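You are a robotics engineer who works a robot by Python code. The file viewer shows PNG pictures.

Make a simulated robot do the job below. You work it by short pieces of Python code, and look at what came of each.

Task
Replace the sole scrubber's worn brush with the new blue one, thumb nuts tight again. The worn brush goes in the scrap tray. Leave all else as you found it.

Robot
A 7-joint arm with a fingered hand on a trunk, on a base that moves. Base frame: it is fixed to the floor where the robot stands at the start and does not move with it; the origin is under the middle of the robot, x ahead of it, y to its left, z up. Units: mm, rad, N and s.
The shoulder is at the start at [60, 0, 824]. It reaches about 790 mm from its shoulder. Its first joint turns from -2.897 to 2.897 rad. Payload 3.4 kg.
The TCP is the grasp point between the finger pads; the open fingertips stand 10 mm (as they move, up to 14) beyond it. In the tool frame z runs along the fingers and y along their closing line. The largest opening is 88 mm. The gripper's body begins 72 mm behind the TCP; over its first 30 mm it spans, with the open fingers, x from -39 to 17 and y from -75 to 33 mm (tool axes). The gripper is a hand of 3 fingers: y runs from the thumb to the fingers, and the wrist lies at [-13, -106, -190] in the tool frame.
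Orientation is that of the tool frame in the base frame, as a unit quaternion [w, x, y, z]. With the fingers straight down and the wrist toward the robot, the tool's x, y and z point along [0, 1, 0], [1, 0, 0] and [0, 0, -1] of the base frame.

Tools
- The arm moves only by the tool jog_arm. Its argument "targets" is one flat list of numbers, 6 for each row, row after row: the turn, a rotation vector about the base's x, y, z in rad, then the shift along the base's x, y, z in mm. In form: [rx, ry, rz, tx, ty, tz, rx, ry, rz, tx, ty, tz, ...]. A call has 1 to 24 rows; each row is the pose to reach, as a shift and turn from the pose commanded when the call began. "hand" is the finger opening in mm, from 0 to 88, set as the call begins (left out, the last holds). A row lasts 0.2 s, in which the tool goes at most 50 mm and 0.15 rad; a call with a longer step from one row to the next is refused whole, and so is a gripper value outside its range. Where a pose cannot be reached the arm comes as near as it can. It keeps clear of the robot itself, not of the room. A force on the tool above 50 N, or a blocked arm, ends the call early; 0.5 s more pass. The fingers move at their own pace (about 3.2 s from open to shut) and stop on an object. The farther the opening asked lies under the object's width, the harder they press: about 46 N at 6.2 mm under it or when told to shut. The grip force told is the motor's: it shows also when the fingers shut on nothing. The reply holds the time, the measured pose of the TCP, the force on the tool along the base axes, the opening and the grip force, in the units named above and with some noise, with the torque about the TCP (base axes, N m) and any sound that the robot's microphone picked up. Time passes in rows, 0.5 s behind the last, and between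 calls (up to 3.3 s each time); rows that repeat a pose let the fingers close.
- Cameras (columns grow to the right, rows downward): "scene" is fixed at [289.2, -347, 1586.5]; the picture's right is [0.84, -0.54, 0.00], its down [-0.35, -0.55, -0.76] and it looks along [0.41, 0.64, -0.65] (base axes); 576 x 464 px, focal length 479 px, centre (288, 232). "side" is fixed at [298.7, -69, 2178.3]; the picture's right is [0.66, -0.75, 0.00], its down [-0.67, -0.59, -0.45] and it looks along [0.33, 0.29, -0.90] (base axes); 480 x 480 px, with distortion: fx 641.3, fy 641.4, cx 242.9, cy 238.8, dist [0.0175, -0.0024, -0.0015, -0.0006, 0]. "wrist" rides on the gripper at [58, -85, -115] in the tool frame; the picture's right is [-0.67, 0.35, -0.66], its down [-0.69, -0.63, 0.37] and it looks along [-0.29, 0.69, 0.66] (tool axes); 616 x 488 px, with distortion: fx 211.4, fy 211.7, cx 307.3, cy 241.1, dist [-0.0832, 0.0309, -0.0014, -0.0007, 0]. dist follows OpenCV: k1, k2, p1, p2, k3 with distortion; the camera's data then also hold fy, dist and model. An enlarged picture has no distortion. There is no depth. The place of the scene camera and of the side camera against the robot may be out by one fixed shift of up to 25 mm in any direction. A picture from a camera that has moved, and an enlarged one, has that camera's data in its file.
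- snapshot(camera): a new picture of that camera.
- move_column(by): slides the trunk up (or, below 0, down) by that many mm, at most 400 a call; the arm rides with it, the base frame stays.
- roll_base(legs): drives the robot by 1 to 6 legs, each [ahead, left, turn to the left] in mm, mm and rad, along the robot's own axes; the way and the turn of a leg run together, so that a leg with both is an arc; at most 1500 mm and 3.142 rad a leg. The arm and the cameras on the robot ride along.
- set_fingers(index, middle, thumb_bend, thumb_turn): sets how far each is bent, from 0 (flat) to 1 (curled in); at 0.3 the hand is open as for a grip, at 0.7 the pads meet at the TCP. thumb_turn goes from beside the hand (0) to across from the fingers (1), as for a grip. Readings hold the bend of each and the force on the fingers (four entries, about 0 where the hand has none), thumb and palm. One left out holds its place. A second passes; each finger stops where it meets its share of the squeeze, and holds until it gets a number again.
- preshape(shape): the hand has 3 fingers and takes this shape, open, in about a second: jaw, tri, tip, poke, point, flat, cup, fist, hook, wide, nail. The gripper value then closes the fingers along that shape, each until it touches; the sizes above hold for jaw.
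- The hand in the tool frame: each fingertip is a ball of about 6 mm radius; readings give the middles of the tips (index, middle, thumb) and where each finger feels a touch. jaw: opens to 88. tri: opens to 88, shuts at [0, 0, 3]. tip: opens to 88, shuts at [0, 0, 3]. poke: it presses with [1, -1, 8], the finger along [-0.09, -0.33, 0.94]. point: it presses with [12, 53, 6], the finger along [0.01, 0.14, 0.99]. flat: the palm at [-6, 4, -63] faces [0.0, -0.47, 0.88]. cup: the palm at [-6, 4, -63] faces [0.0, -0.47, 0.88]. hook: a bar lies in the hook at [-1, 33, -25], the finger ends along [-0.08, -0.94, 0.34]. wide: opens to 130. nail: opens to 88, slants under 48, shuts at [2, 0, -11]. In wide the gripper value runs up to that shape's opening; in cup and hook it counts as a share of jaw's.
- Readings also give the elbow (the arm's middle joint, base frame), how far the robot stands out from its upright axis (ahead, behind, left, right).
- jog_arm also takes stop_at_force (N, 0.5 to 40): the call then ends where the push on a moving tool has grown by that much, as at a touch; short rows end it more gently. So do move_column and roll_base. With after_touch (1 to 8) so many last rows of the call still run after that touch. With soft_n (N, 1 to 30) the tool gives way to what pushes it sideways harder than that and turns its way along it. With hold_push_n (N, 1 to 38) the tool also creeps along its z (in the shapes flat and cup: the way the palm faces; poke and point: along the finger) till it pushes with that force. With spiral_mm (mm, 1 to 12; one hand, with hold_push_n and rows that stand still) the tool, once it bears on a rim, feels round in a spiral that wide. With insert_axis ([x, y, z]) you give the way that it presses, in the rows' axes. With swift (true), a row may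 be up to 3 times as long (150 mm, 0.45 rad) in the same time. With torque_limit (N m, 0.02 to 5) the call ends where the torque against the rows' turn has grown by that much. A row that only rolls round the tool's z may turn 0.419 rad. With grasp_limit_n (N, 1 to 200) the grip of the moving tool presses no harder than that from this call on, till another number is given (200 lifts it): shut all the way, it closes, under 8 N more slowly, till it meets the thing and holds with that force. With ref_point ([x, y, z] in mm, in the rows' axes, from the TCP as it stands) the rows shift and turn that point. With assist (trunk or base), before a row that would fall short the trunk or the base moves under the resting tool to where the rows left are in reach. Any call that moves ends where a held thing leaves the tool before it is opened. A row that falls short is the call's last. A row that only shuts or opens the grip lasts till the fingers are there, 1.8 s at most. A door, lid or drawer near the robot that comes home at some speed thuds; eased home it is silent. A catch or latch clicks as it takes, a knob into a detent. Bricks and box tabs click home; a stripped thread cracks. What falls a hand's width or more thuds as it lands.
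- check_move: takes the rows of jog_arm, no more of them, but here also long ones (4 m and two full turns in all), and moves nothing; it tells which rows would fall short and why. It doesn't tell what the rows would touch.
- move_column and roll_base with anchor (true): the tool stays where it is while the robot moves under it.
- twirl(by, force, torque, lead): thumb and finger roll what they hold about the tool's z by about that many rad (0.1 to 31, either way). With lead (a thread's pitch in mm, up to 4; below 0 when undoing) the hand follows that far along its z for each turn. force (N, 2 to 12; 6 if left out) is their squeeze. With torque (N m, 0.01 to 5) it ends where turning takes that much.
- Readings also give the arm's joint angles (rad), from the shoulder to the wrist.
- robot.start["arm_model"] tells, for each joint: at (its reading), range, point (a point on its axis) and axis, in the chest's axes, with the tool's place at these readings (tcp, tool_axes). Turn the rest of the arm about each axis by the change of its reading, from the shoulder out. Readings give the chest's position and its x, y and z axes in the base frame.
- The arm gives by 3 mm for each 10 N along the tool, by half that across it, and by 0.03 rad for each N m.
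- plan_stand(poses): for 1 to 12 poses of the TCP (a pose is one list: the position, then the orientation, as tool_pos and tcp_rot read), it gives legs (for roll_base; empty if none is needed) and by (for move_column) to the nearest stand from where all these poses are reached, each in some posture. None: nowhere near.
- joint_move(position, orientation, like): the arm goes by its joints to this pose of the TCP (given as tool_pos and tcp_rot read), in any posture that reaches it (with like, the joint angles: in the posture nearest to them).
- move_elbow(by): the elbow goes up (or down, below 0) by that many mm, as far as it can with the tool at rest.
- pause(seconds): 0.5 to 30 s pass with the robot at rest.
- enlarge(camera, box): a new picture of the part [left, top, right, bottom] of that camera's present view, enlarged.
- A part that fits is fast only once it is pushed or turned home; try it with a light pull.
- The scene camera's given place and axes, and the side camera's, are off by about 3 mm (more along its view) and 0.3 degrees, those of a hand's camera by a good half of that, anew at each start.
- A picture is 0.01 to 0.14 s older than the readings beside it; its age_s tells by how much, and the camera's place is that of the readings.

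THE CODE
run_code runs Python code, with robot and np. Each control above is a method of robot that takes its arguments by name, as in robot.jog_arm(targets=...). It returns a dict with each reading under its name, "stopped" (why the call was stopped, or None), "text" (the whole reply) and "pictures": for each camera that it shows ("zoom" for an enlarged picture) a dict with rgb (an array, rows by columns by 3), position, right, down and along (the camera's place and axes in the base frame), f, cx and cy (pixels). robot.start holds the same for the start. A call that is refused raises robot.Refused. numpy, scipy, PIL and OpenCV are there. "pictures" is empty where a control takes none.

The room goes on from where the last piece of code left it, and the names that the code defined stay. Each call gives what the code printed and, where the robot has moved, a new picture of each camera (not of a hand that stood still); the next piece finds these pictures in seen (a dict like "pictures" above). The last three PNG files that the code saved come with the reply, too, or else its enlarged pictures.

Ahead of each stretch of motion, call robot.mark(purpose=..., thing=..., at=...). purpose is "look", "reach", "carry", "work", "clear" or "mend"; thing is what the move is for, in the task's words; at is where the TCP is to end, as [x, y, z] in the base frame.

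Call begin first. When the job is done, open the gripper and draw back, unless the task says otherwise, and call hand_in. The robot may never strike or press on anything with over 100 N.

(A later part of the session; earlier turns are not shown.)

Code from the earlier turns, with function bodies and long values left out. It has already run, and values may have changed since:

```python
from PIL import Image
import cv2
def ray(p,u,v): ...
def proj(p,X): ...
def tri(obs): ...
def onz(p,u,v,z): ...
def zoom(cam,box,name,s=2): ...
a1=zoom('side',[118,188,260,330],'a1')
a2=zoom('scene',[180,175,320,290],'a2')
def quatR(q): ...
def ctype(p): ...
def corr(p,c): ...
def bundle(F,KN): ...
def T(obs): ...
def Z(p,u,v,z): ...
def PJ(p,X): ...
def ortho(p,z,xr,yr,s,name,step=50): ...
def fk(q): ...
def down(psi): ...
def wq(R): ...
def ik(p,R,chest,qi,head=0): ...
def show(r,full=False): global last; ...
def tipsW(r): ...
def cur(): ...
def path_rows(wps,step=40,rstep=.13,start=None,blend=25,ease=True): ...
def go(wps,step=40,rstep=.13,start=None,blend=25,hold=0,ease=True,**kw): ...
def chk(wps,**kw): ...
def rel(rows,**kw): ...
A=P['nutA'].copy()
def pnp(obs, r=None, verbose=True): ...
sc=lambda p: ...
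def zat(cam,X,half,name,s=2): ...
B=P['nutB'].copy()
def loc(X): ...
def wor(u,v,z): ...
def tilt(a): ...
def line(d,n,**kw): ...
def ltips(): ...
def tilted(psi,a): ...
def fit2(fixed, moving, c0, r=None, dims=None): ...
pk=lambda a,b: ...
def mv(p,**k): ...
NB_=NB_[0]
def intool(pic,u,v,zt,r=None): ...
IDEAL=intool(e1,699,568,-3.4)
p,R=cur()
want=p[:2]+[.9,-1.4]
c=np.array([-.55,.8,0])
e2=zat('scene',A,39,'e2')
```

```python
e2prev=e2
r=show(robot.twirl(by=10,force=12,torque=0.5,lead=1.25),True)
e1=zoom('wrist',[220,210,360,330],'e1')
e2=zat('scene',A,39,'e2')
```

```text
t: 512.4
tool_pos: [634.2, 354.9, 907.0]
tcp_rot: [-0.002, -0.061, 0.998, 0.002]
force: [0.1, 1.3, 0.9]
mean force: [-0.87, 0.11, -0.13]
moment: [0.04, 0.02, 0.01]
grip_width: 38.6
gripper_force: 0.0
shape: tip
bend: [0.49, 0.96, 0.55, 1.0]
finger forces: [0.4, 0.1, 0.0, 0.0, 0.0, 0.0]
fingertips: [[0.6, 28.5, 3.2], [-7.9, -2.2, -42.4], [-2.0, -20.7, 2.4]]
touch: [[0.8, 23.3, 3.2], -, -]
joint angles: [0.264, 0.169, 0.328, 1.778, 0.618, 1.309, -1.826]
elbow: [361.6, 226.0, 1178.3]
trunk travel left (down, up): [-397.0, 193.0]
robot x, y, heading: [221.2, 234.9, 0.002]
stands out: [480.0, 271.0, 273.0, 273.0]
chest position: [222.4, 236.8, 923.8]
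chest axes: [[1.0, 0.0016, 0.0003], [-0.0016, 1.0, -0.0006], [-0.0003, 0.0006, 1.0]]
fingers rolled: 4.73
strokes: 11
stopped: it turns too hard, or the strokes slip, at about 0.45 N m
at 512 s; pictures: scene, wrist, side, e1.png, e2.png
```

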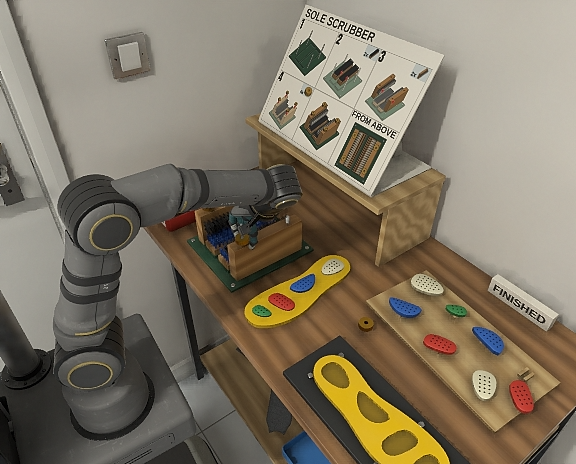

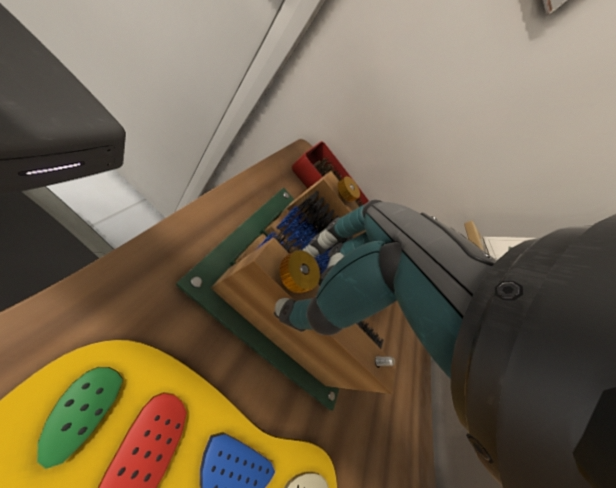

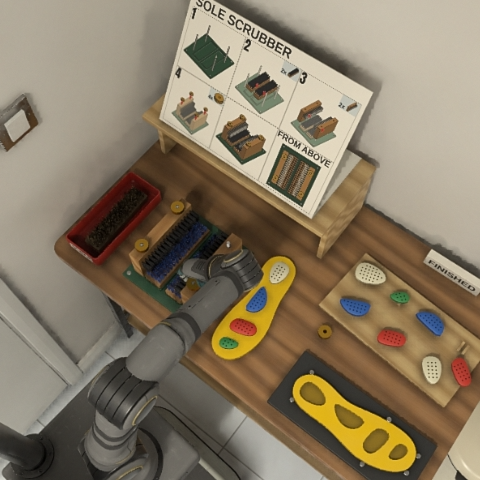

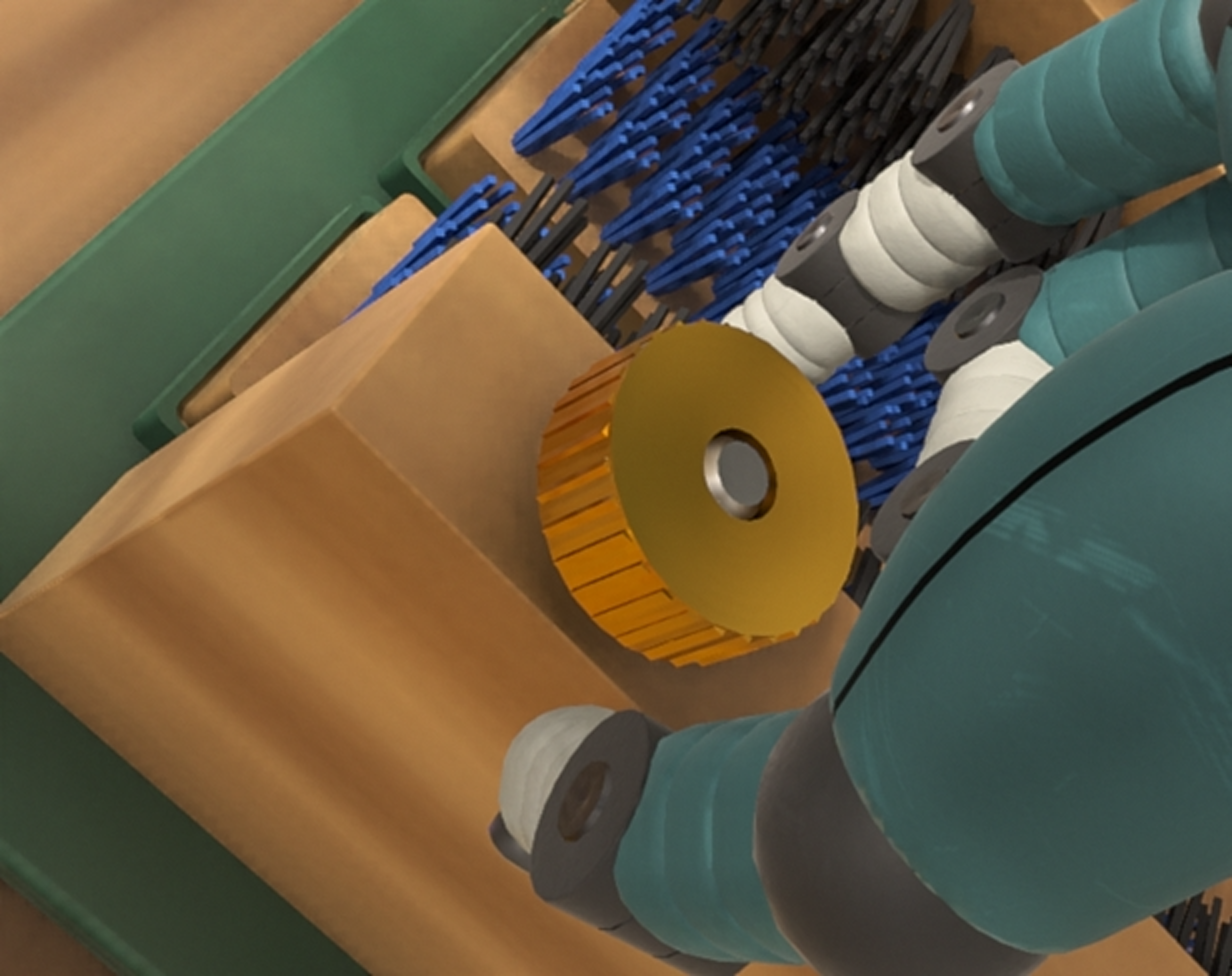

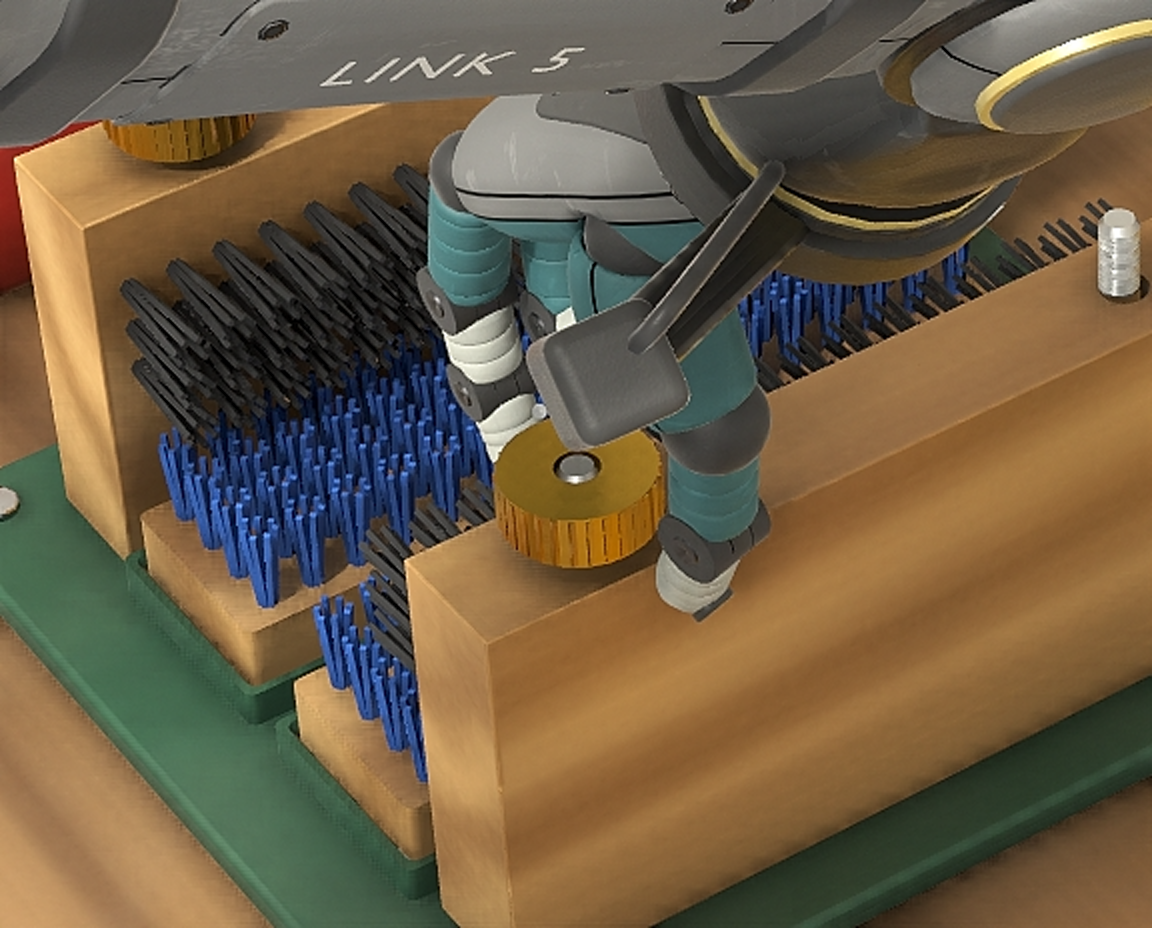

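```python
robot.mark(purpose='reach',thing='far thumb nut',at=[float(NB_[0]),float(NB_[1]),814])
p,R=cur();y=R.apply([0,3,0])
rows1=[[0,0,0,y[0],y[1],1],[0,0,0,y[0],y[1],8]]
p1=p+[y[0],y[1],8]
rows2=path_rows([([p1[0],p1[1],975],92),([NB_[0],NB_[1],915],28),([NB_[0]-.5,NB_[1]+.5,836],25)],start=(p1,R),step=32,blend=45)
rows2[:,3:]+=[y[0],y[1],8]
r=show(robot.jog_arm(targets=np.vstack([rows1,rows2]).ravel().tolist(),hand=44))
e1=zoom('wrist',[220,210,360,330],'e1')
k1=zoom('side',[118,188,260,330],'k1')
def pair(pa,pb,u,v,h,name,s=4):
    ims=[cv2.resize(np.ascontiguousarray(q['rgb'][v-h:v+h,u-h:u+h]),None,fx=s,fy=s,interpolation=cv2.INTER_CUBIC) for q in (pa,pb)]
    Image.fromarray(np.hstack(ims)).save(name+'.png')
pair(a1,k1,508,645,70,'cmp')
```

```text
t 516.9 pos [759.5, 100.1, 834.8] psi 25.2 z [-0.001  0.006 -1.   ] F [-0.8, 0.1, 0.7] M [0.04, -0.03, -0.01] w 44.4 gf 0.0 stop None
   tips [[0.4, 28.1, 3.7], [-6.7, -3.0, -39.0], [-0.1, -28.7, 2.4]] ff [0.0, 0.1, 0.0, 0.1, 0.0, 0.0] {"joints allow a turn about the tool's z of": [2.967, -1.222]}
at 517 s; pictures: scene, wrist, side, e1.png, k1.png, cmp.png
```

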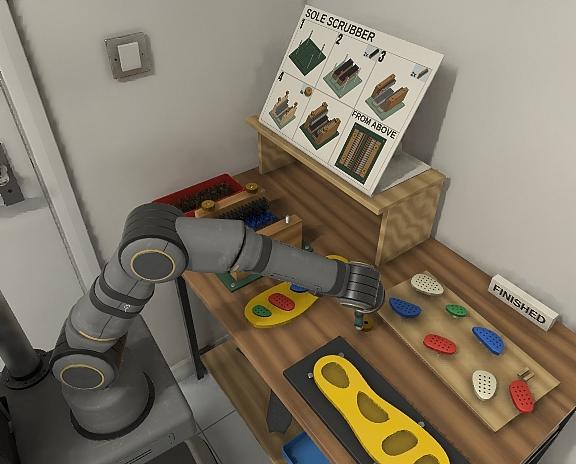

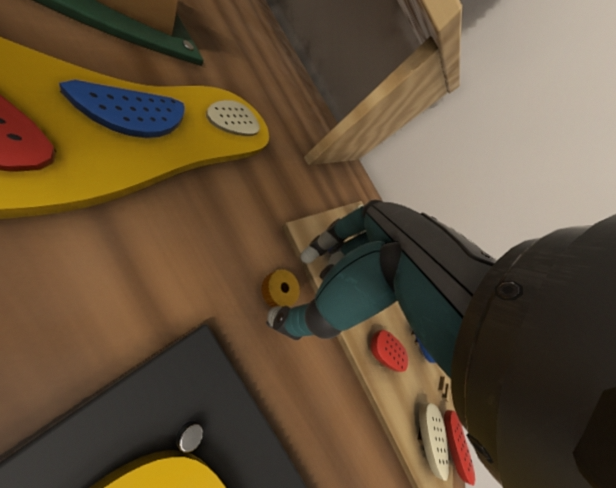

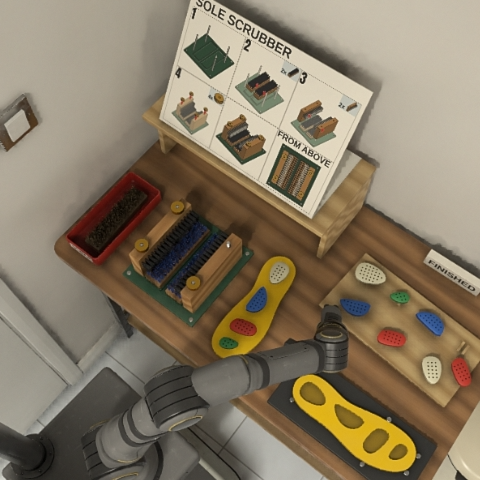

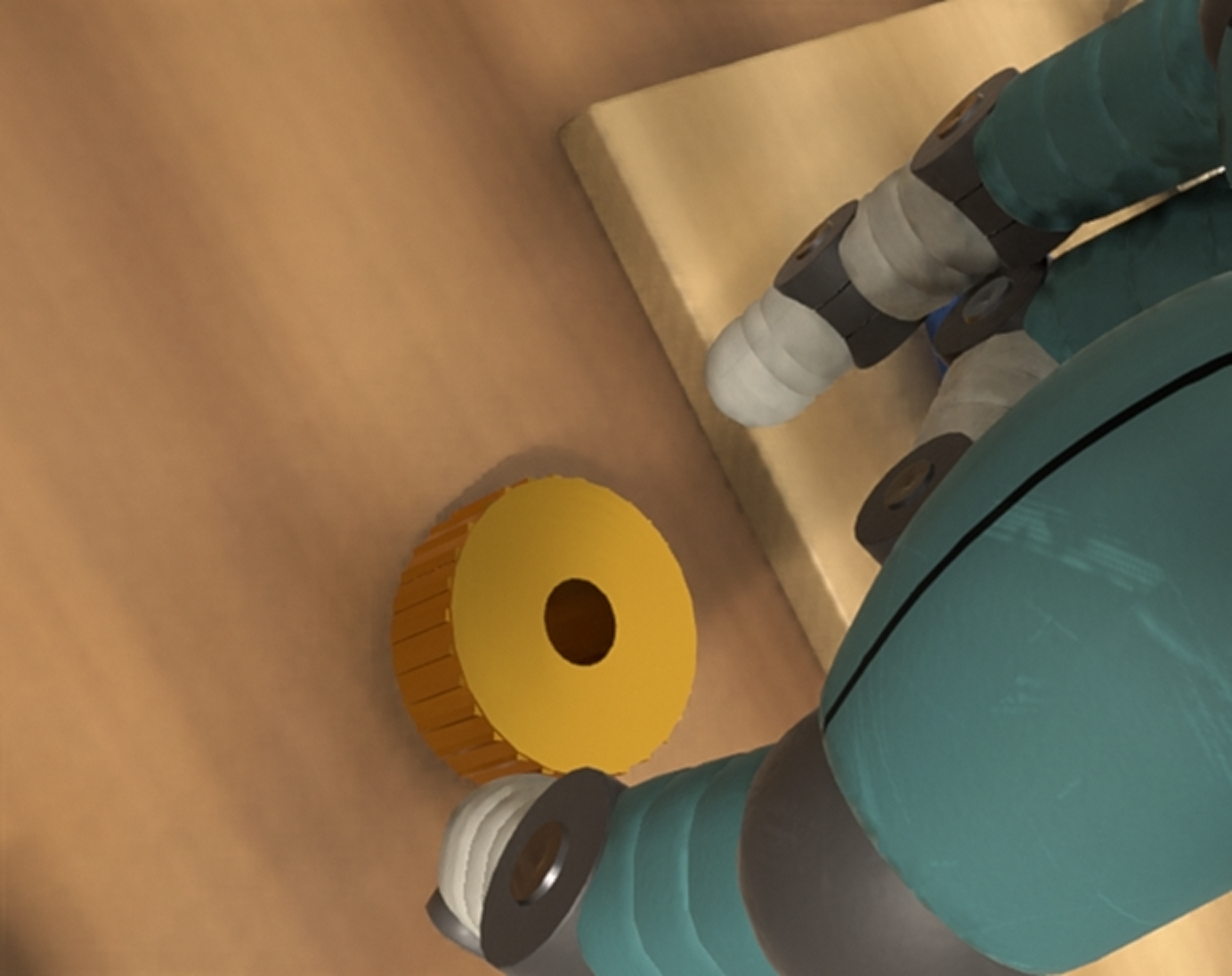

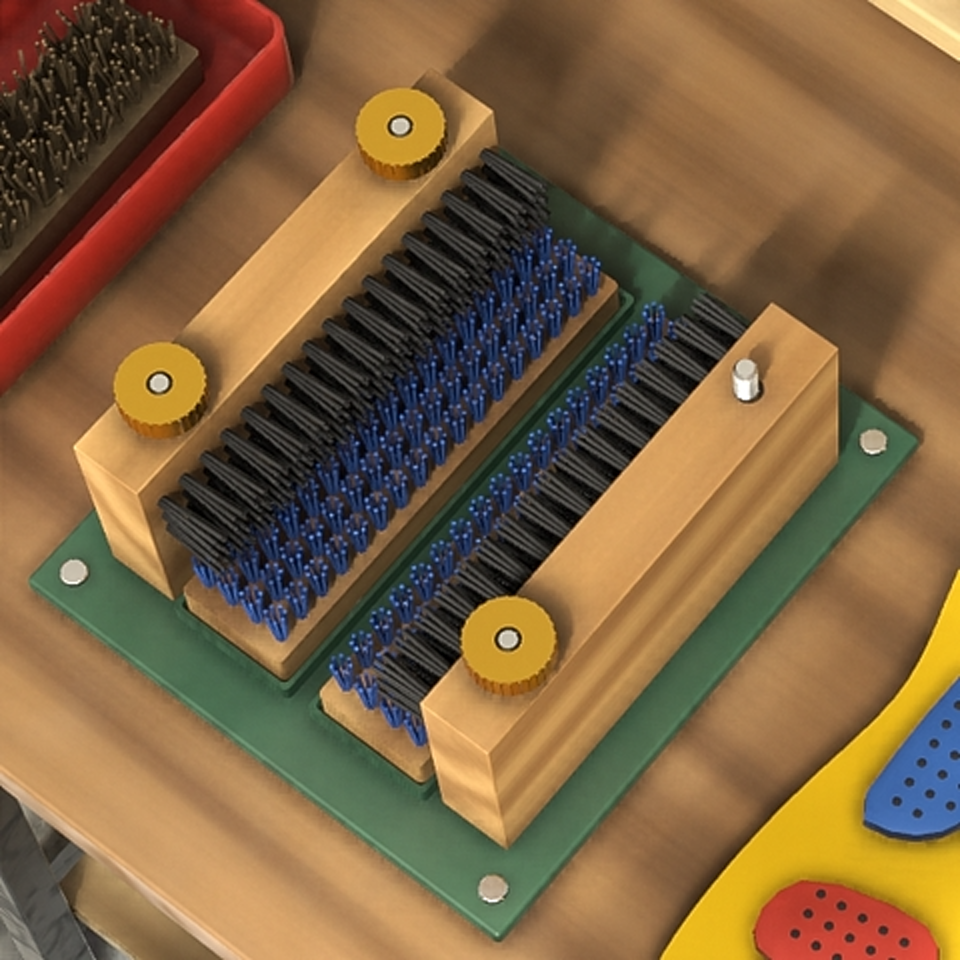

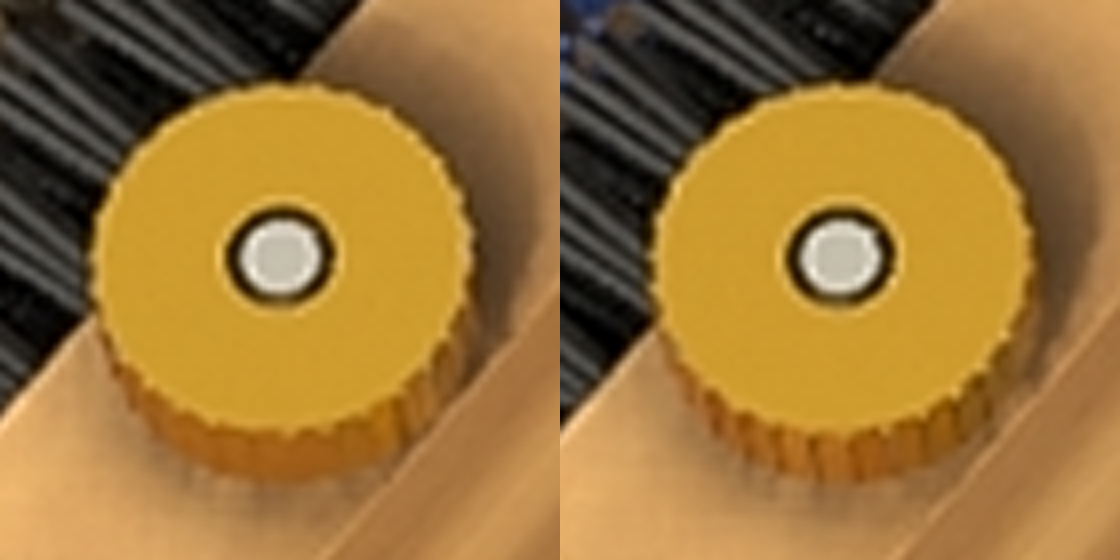

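```python
now=intool(e1,580,622,last['tool_pos'][2]-817.2)
p,R=cur();d=R.apply(now-IDEAL);print(d,p+d)
r=rel([[d[0]*a,d[1]*a,(814.2-p[2])*b] for a,b in ((.6,.25),(1,.6),(1,.87),(1,1))])
r=rel([[0,0,0]],hand=0,grasp_limit_n=9)
zg=r['tool_pos'][2]
e0=zoom('wrist',[220,210,360,330],'e0',1)
assert 20<r['grip_width']<30 and r['finger forces'][0]>4
robot.mark(purpose='carry',thing='far thumb nut',at=[float(B[0]),float(B[1]),915])
p,R=cur()
wps=[([p[0],p[1]+5,915],25),([B[0],B[1]-10,980],25),([B[0],B[1]-1,950],25),([B[0],B[1]-1,934],25)]
go(wps,step=26,blend=45)
e1=zoom('wrist',[220,210,360,330],'e1')
e2=zat('scene',B,39,'e2')
```

```text
[  0.952  -0.785 -21.006] [760.452  99.315 813.794]
t 518.2 pos [763.3, 99.3, 813.3] psi 25.2 z [-0.001  0.006 -1.   ] F [-0.6, -0.3, 1.2] M [0.01, -0.01, -0.05] w 44.4 gf 0.0 stop None
   tips [[0.4, 28.1, 3.7], [-6.7, -3.0, -39.0], [-0.1, -28.7, 2.4]] ff [0.0, 0.0, 0.0, 0.1, 0.1, 0.0] {"joints allow a turn about the tool's z of": [2.967, -1.396]}
t 520.1 pos [763.3, 99.2, 813.2] psi 25.2 z [-0.001  0.006 -1.   ] F [-0.8, 0.1, -0.9] M [0.0, -0.01, -0.01] w 23.4 gf 9.5 stop None
   tips [[-0.2, 16.5, 3.9], [-6.6, -1.9, -45.3], [0.3, -18.7, 3.1]] ff [7.8, 0.0, 0.0, 0.0, 7.8, 0.1] {'mean force': [-0.09, 0.09, 0.16], 'touch': [[-0.4, 13.5, 3.6], None, [0.7, -14.8, 3.1]], "joints allow a turn about the tool's z of": [2.967, -1.396]}
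t 524.2 pos [745.7, 371.9, 934.4] psi 25.2 z [-0.007 -0.003 -1.   ] F [-0.5, -0.5, -0.6] M [-0.02, -0.01, 0.0] w 23.3 gf 9.3 stop None
   tips [[-0.2, 16.5, 3.9], [-6.7, -2.0, -49.2], [0.3, -18.7, 3.1]] ff [7.8, 0.0, 0.1, 0.1, 7.8, 0.0] {'touch': [[0.0, 13.4, 2.8], None, [0.5, -14.4, 2.7]], "joints allow a turn about the tool's z of": [2.094, -1.745]}
at 524 s; pictures: scene, wrist, side, e0.png, e1.png, e2.png
```

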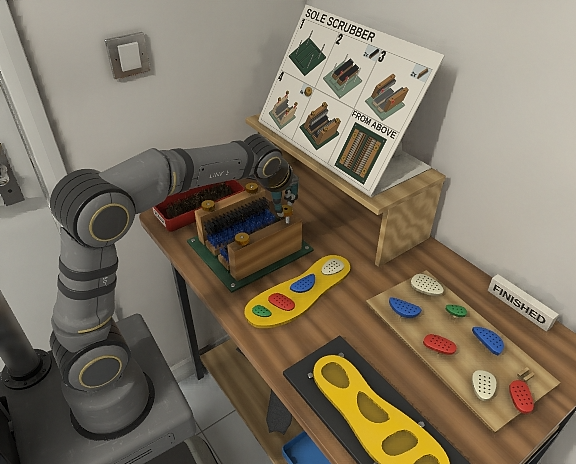

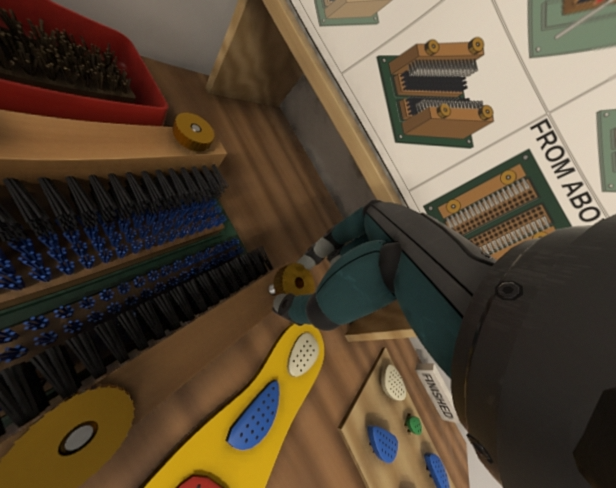

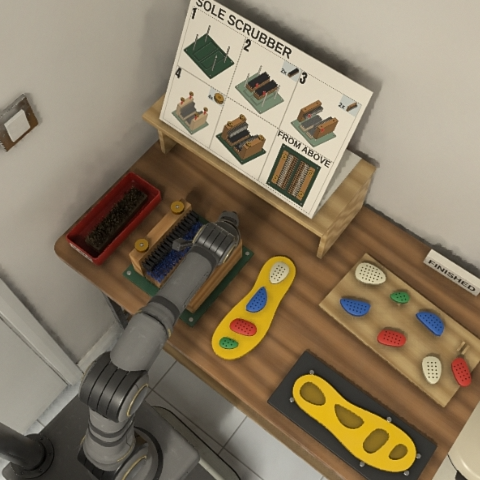

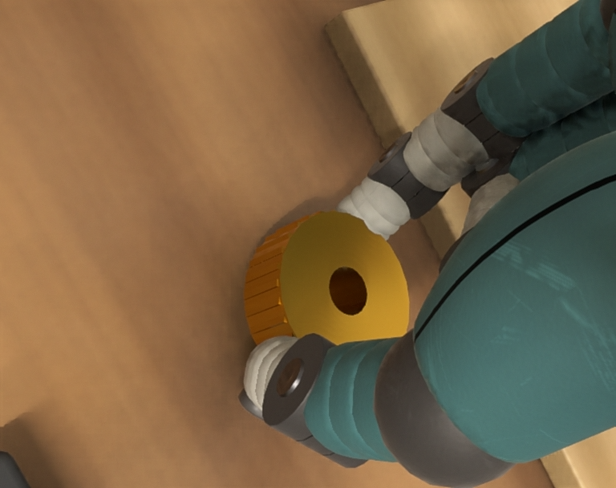

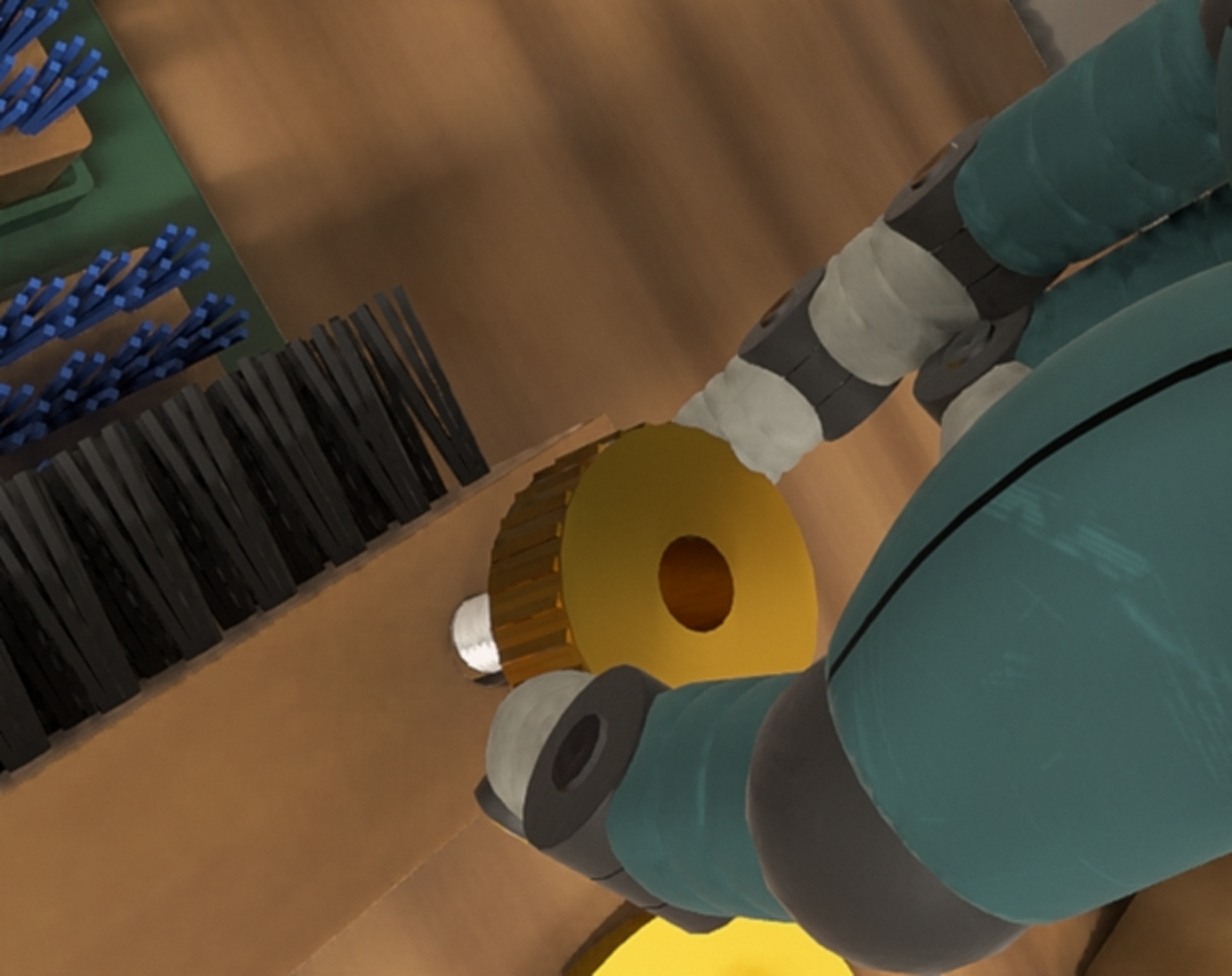

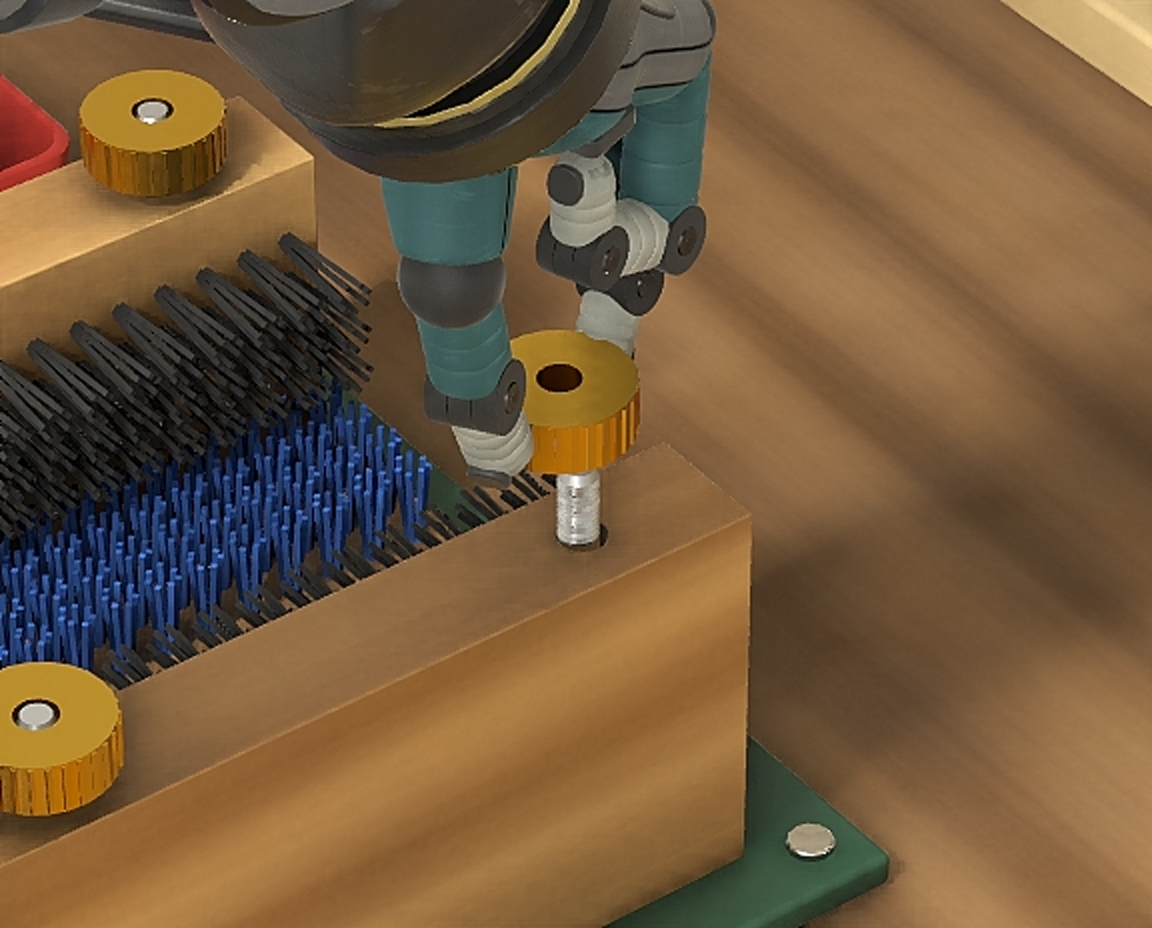

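```python
for dz in (3,4,5):
    zt=last['tool_pos'][2]+dz
    print(dz,'scene',Z(e2,559,378,zt)-Z(a2,878,332,913.5),'wrist',Z(e1,696,583,zt)-Z(e1,482,633,896.6))
zt=last['tool_pos'][2]+4
off=(Z(e2,559,378,zt)-Z(a2,878,332,913.5)+Z(e1,696,583,zt)-Z(e1,482,633,896.6))/2;off[2]=0
p,R=cur();want=p-off;print(off,want)
rv=(down(25)*R.inv()).as_rotvec()*.6
r=rel([list(rv*k)+list((-off*.85+[0,0,-5])*k) for k in (.4,.8,1)])
e1=zoom('wrist',[220,210,360,330],'e1')
e2=zat('scene',B,39,'e2')
```

```text
3 scene [-5.1 -1.9 23.9] wrist [-6.  -1.6 40.8]
4 scene [-5.8 -3.  24.9] wrist [-6.9 -1.4 41.8]
5 scene [-6.5 -4.1 25.9] wrist [-7.7 -1.3 42.8]
[-6.35 -2.2   0.  ] [752.05 374.1  934.4 ]
t 525.3 pos [751.9, 373.5, 929.7] psi 24.7 z [ 0.007 -0.004 -1.   ] F [0.2, -0.2, -0.7] M [-0.01, -0.04, 0.01] w 25.4 gf 8.7 stop None
   tips [[-0.2, 16.5, 3.9], [-6.7, -2.0, -49.2], [-0.2, -19.3, 2.4]] ff [8.2, 0.0, 0.0, 0.0, 8.2, 0.1] {'touch': [[0.1, 12.9, 3.2], None, [0.7, -14.5, 2.0]], "joints allow a turn about the tool's z of": [2.094, -1.745]}
at 525 s; pictures: scene, wrist, side, e1.png, e2.png
```

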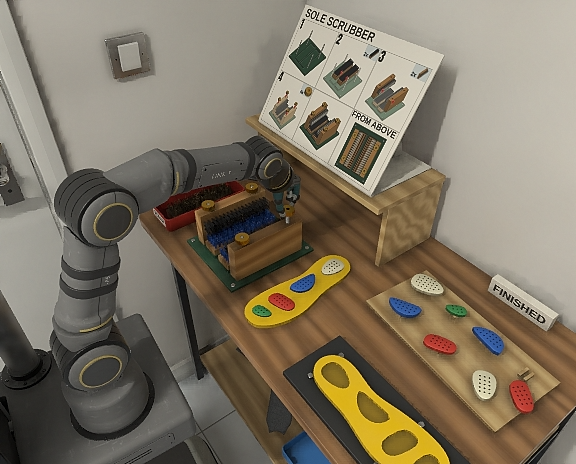

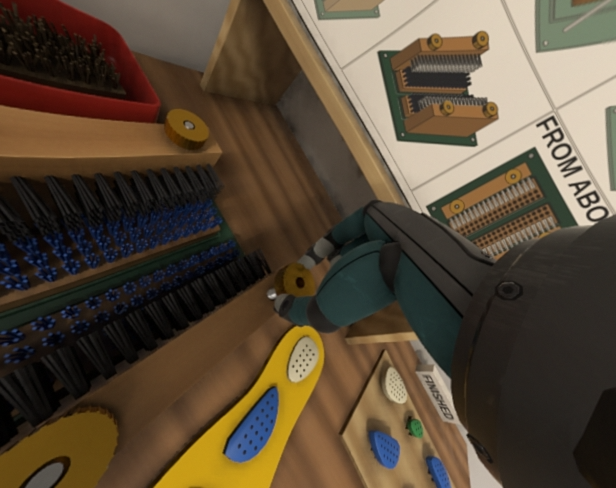

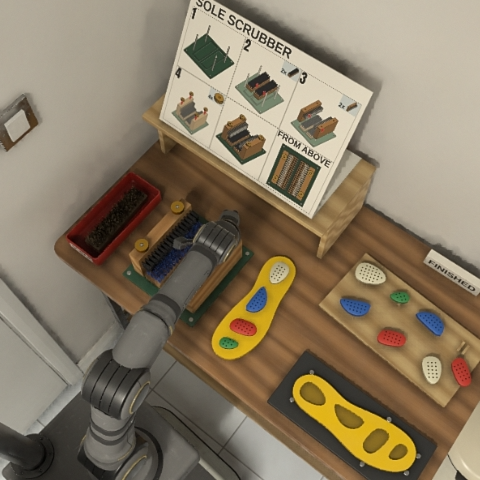

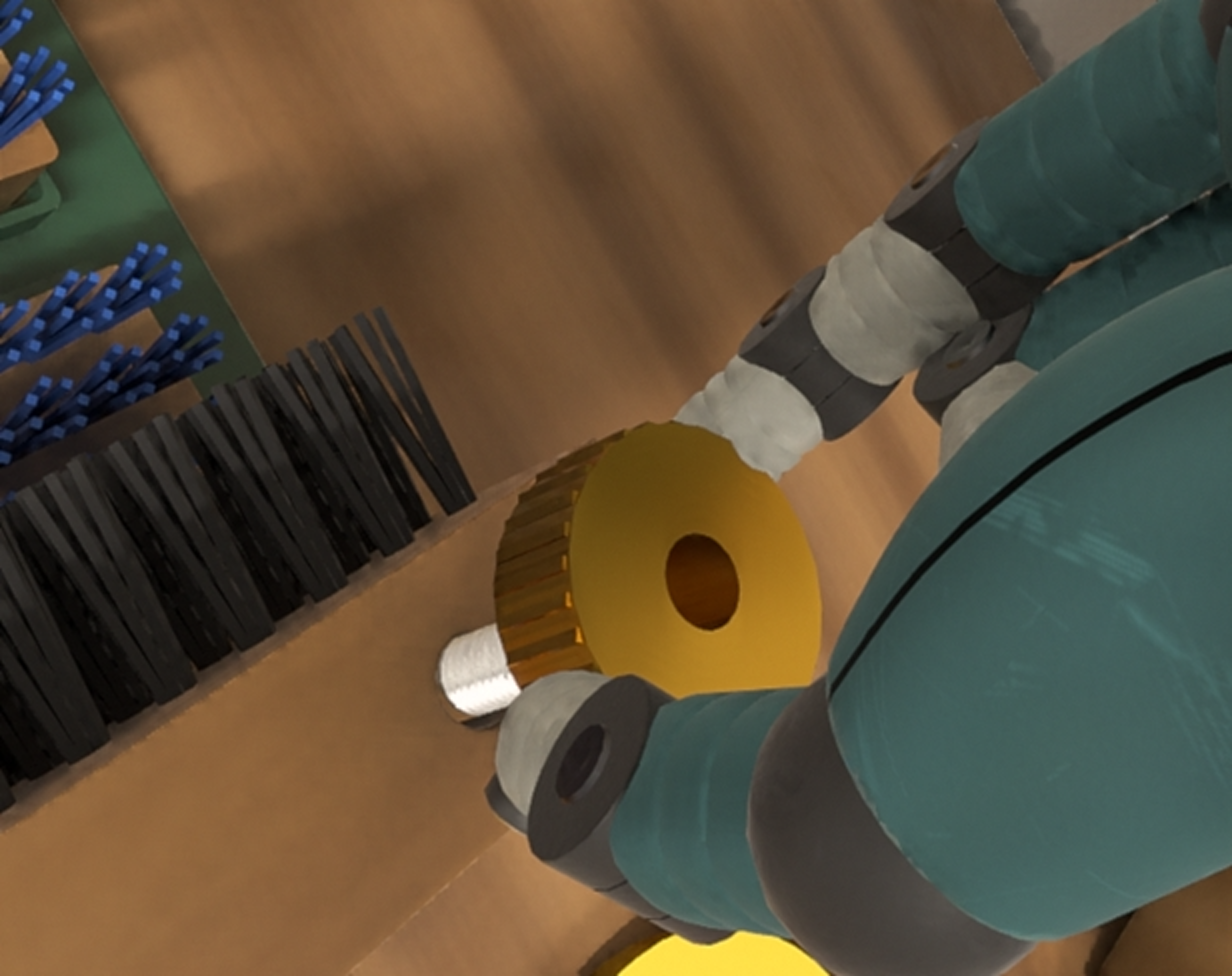

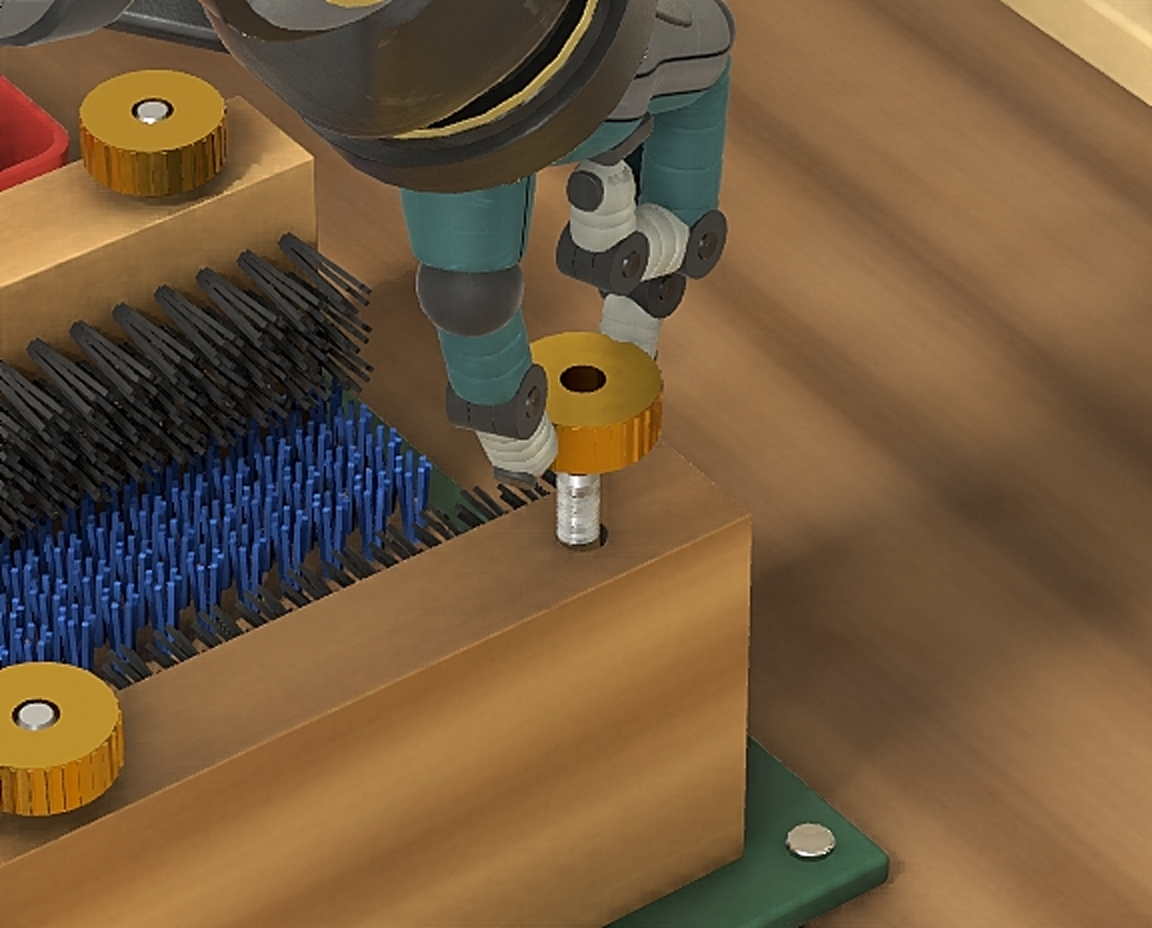

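```python
for dz in (2,3,4,5):
    zt=last['tool_pos'][2]+dz
    print(dz,'scene',Z(e2,583,379,zt)-Z(e2,577,467,913.5),'wrist',Z(e1,702,581.5,zt)-Z(e1,470,676,896.6))
```

```text
2 scene [ 2.7  2.2 18.2] wrist [ 2.3  0.6 35.1]
3 scene [ 2.   1.1 19.2] wrist [ 1.4  0.8 36.1]
4 scene [ 1.3  0.  20.2] wrist [ 0.5  0.9 37.1]
5 scene [ 0.6 -1.1 21.2] wrist [-0.4  1.1 38.1]
at 525 s; pictures: none, as the robot has not moved
```

```python
c=np.array([-1.35,-.75,0])
r=rel([list(c+[0,0,-z]) for z in (.5,1.5,3,4.5,6,8,10,12,14,15.5,17,18,19)],stop_at_force=4)
e1=zoom('wrist',[220,210,360,330],'e1')
e2=zat('scene',B,39,'e2')
```

```text
t 528.8 pos [751.5, 373.4, 913.9] psi 24.8 z [ 0.007 -0.004 -1.   ] F [-0.3, 1.3, 0.8] M [-0.03, 0.01, 0.02] w 25.8 gf 8.7 stop stopped in row 13: the force on the tool changed by as much as was asked; the commanded pose now lies on the row's line, as far along as the tool got
   tips [[-0.2, 16.5, 3.9], [-6.7, -2.0, -49.2], [-0.2, -19.3, 2.4]] ff [8.6, 0.0, 0.0, 0.0, 8.1, 0.0] {'touch': [[0.4, 13.3, 2.9], None, [1.6, -14.9, 1.4]], "joints allow a turn about the tool's z of": [2.269, -1.745], 'stopped in row 13': "the force on the tool changed by as much as was asked; the commanded pose now lies on the row's line, as far along as the tool got"}
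at 529 s; pictures: scene, wrist, side, e1.png, e2.png
```

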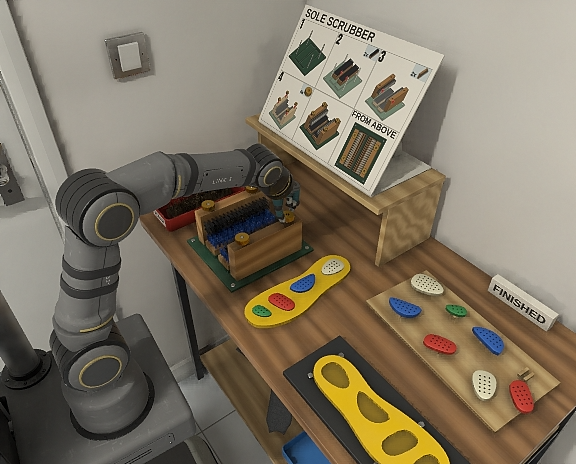

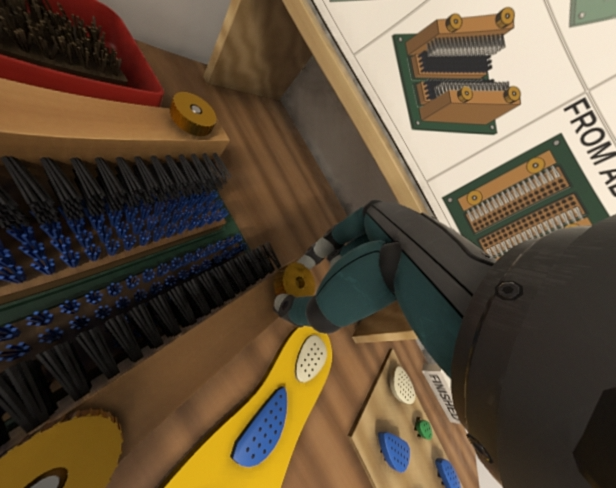

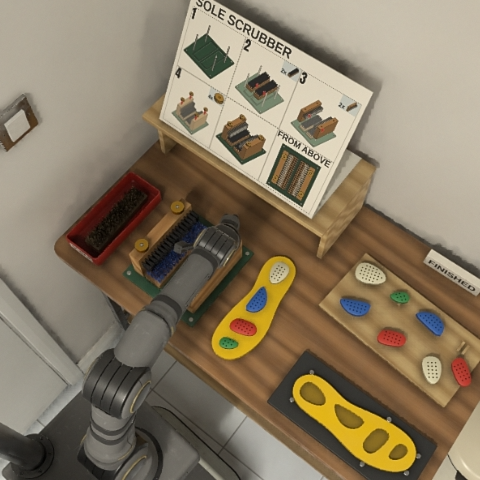

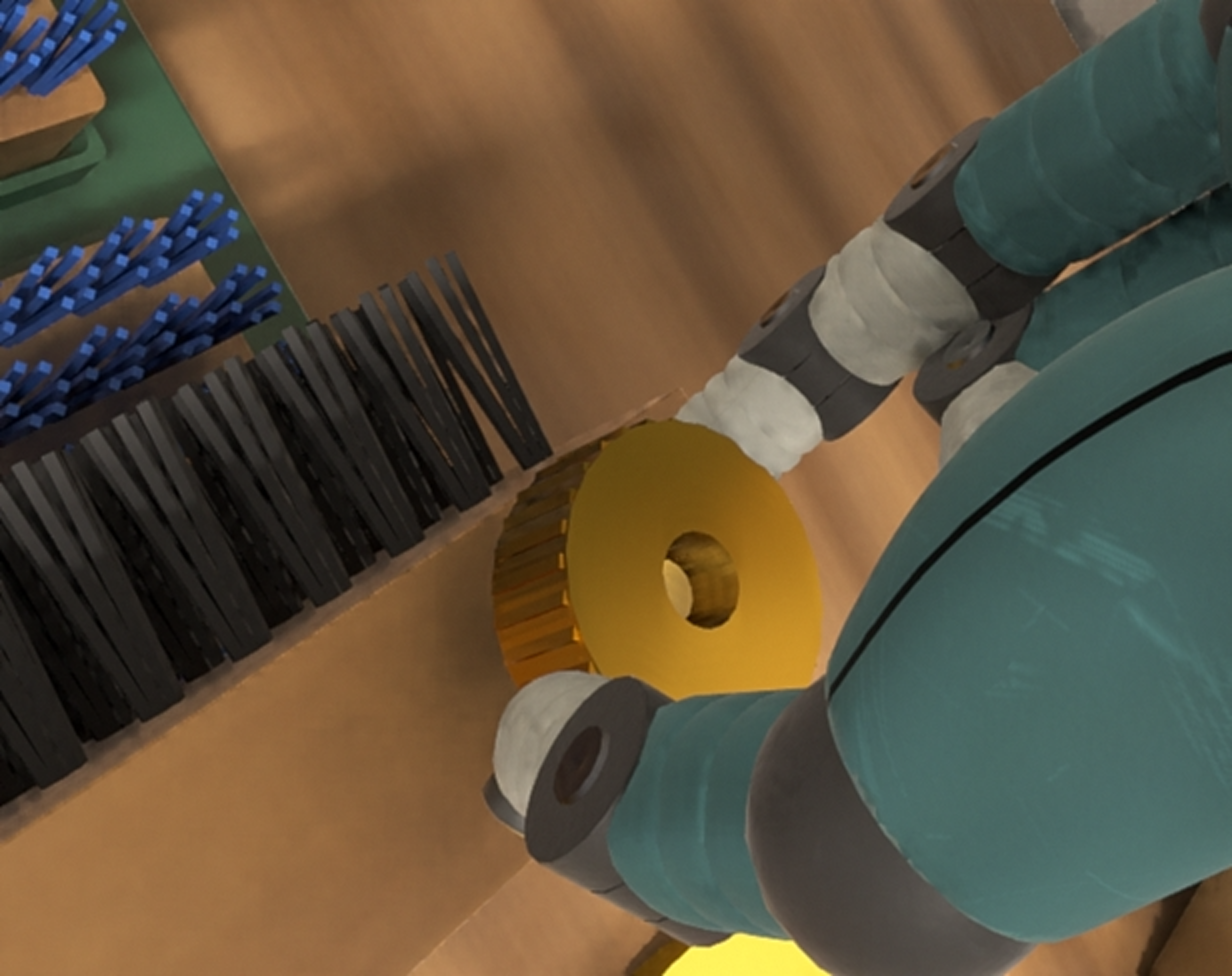

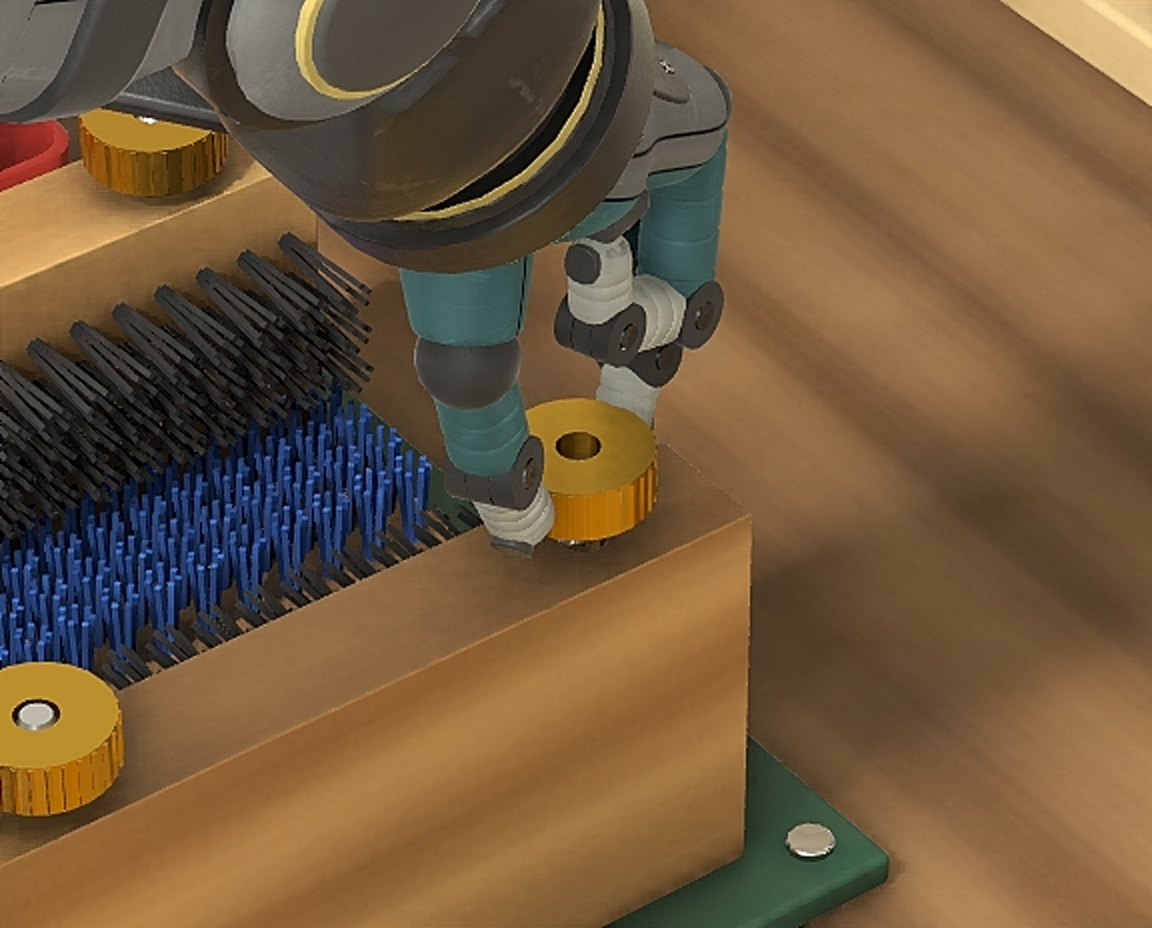

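```python
robot.mark(purpose='work',thing='far thumb nut',at=[750,372.5,909.5])
r=show(robot.twirl(by=31,force=10,torque=0.5,lead=1.15),True)
e1=zoom('wrist',[220,210,360,330],'e1')
e2=zat('scene',B,39,'e2')
```

```text
t: 588.1
tool_pos: [750.4, 371.2, 911.0]
tcp_rot: [0.004, 0.54, 0.842, 0.0]
force: [0.0, -0.2, -0.3]
moment: [0.01, -0.01, -0.03]
grip_width: 32.9
gripper_force: 0.0
shape: tip
bend: [0.56, 0.96, 0.53, 1.0]
finger forces: [0.1, 0.1, 0.0, 0.0, 0.0, 0.1]
fingertips: [[0.0, 20.8, 3.1], [-5.9, -1.8, -43.1], [1.6, -23.2, 2.2]]
joint angles: [-0.042, 0.185, 0.183, 1.738, 0.171, 0.59, -0.33]
elbow: [362.9, 248.2, 1174.8]
trunk travel left (down, up): [-398.0, 192.0]
robot x, y, heading: [221.2, 234.9, 0.002]
stands out: [567.0, 271.0, 273.0, 273.0]
chest position: [222.5, 236.8, 923.8]
chest axes: [[1.0, 0.0016, 0.0003], [-0.0016, 1.0, -0.0007], [-0.0003, 0.0007, 1.0]]
fingers rolled: 20.804
strokes: 30
at 588 s; pictures: scene, wrist, side, e1.png, e2.png
```

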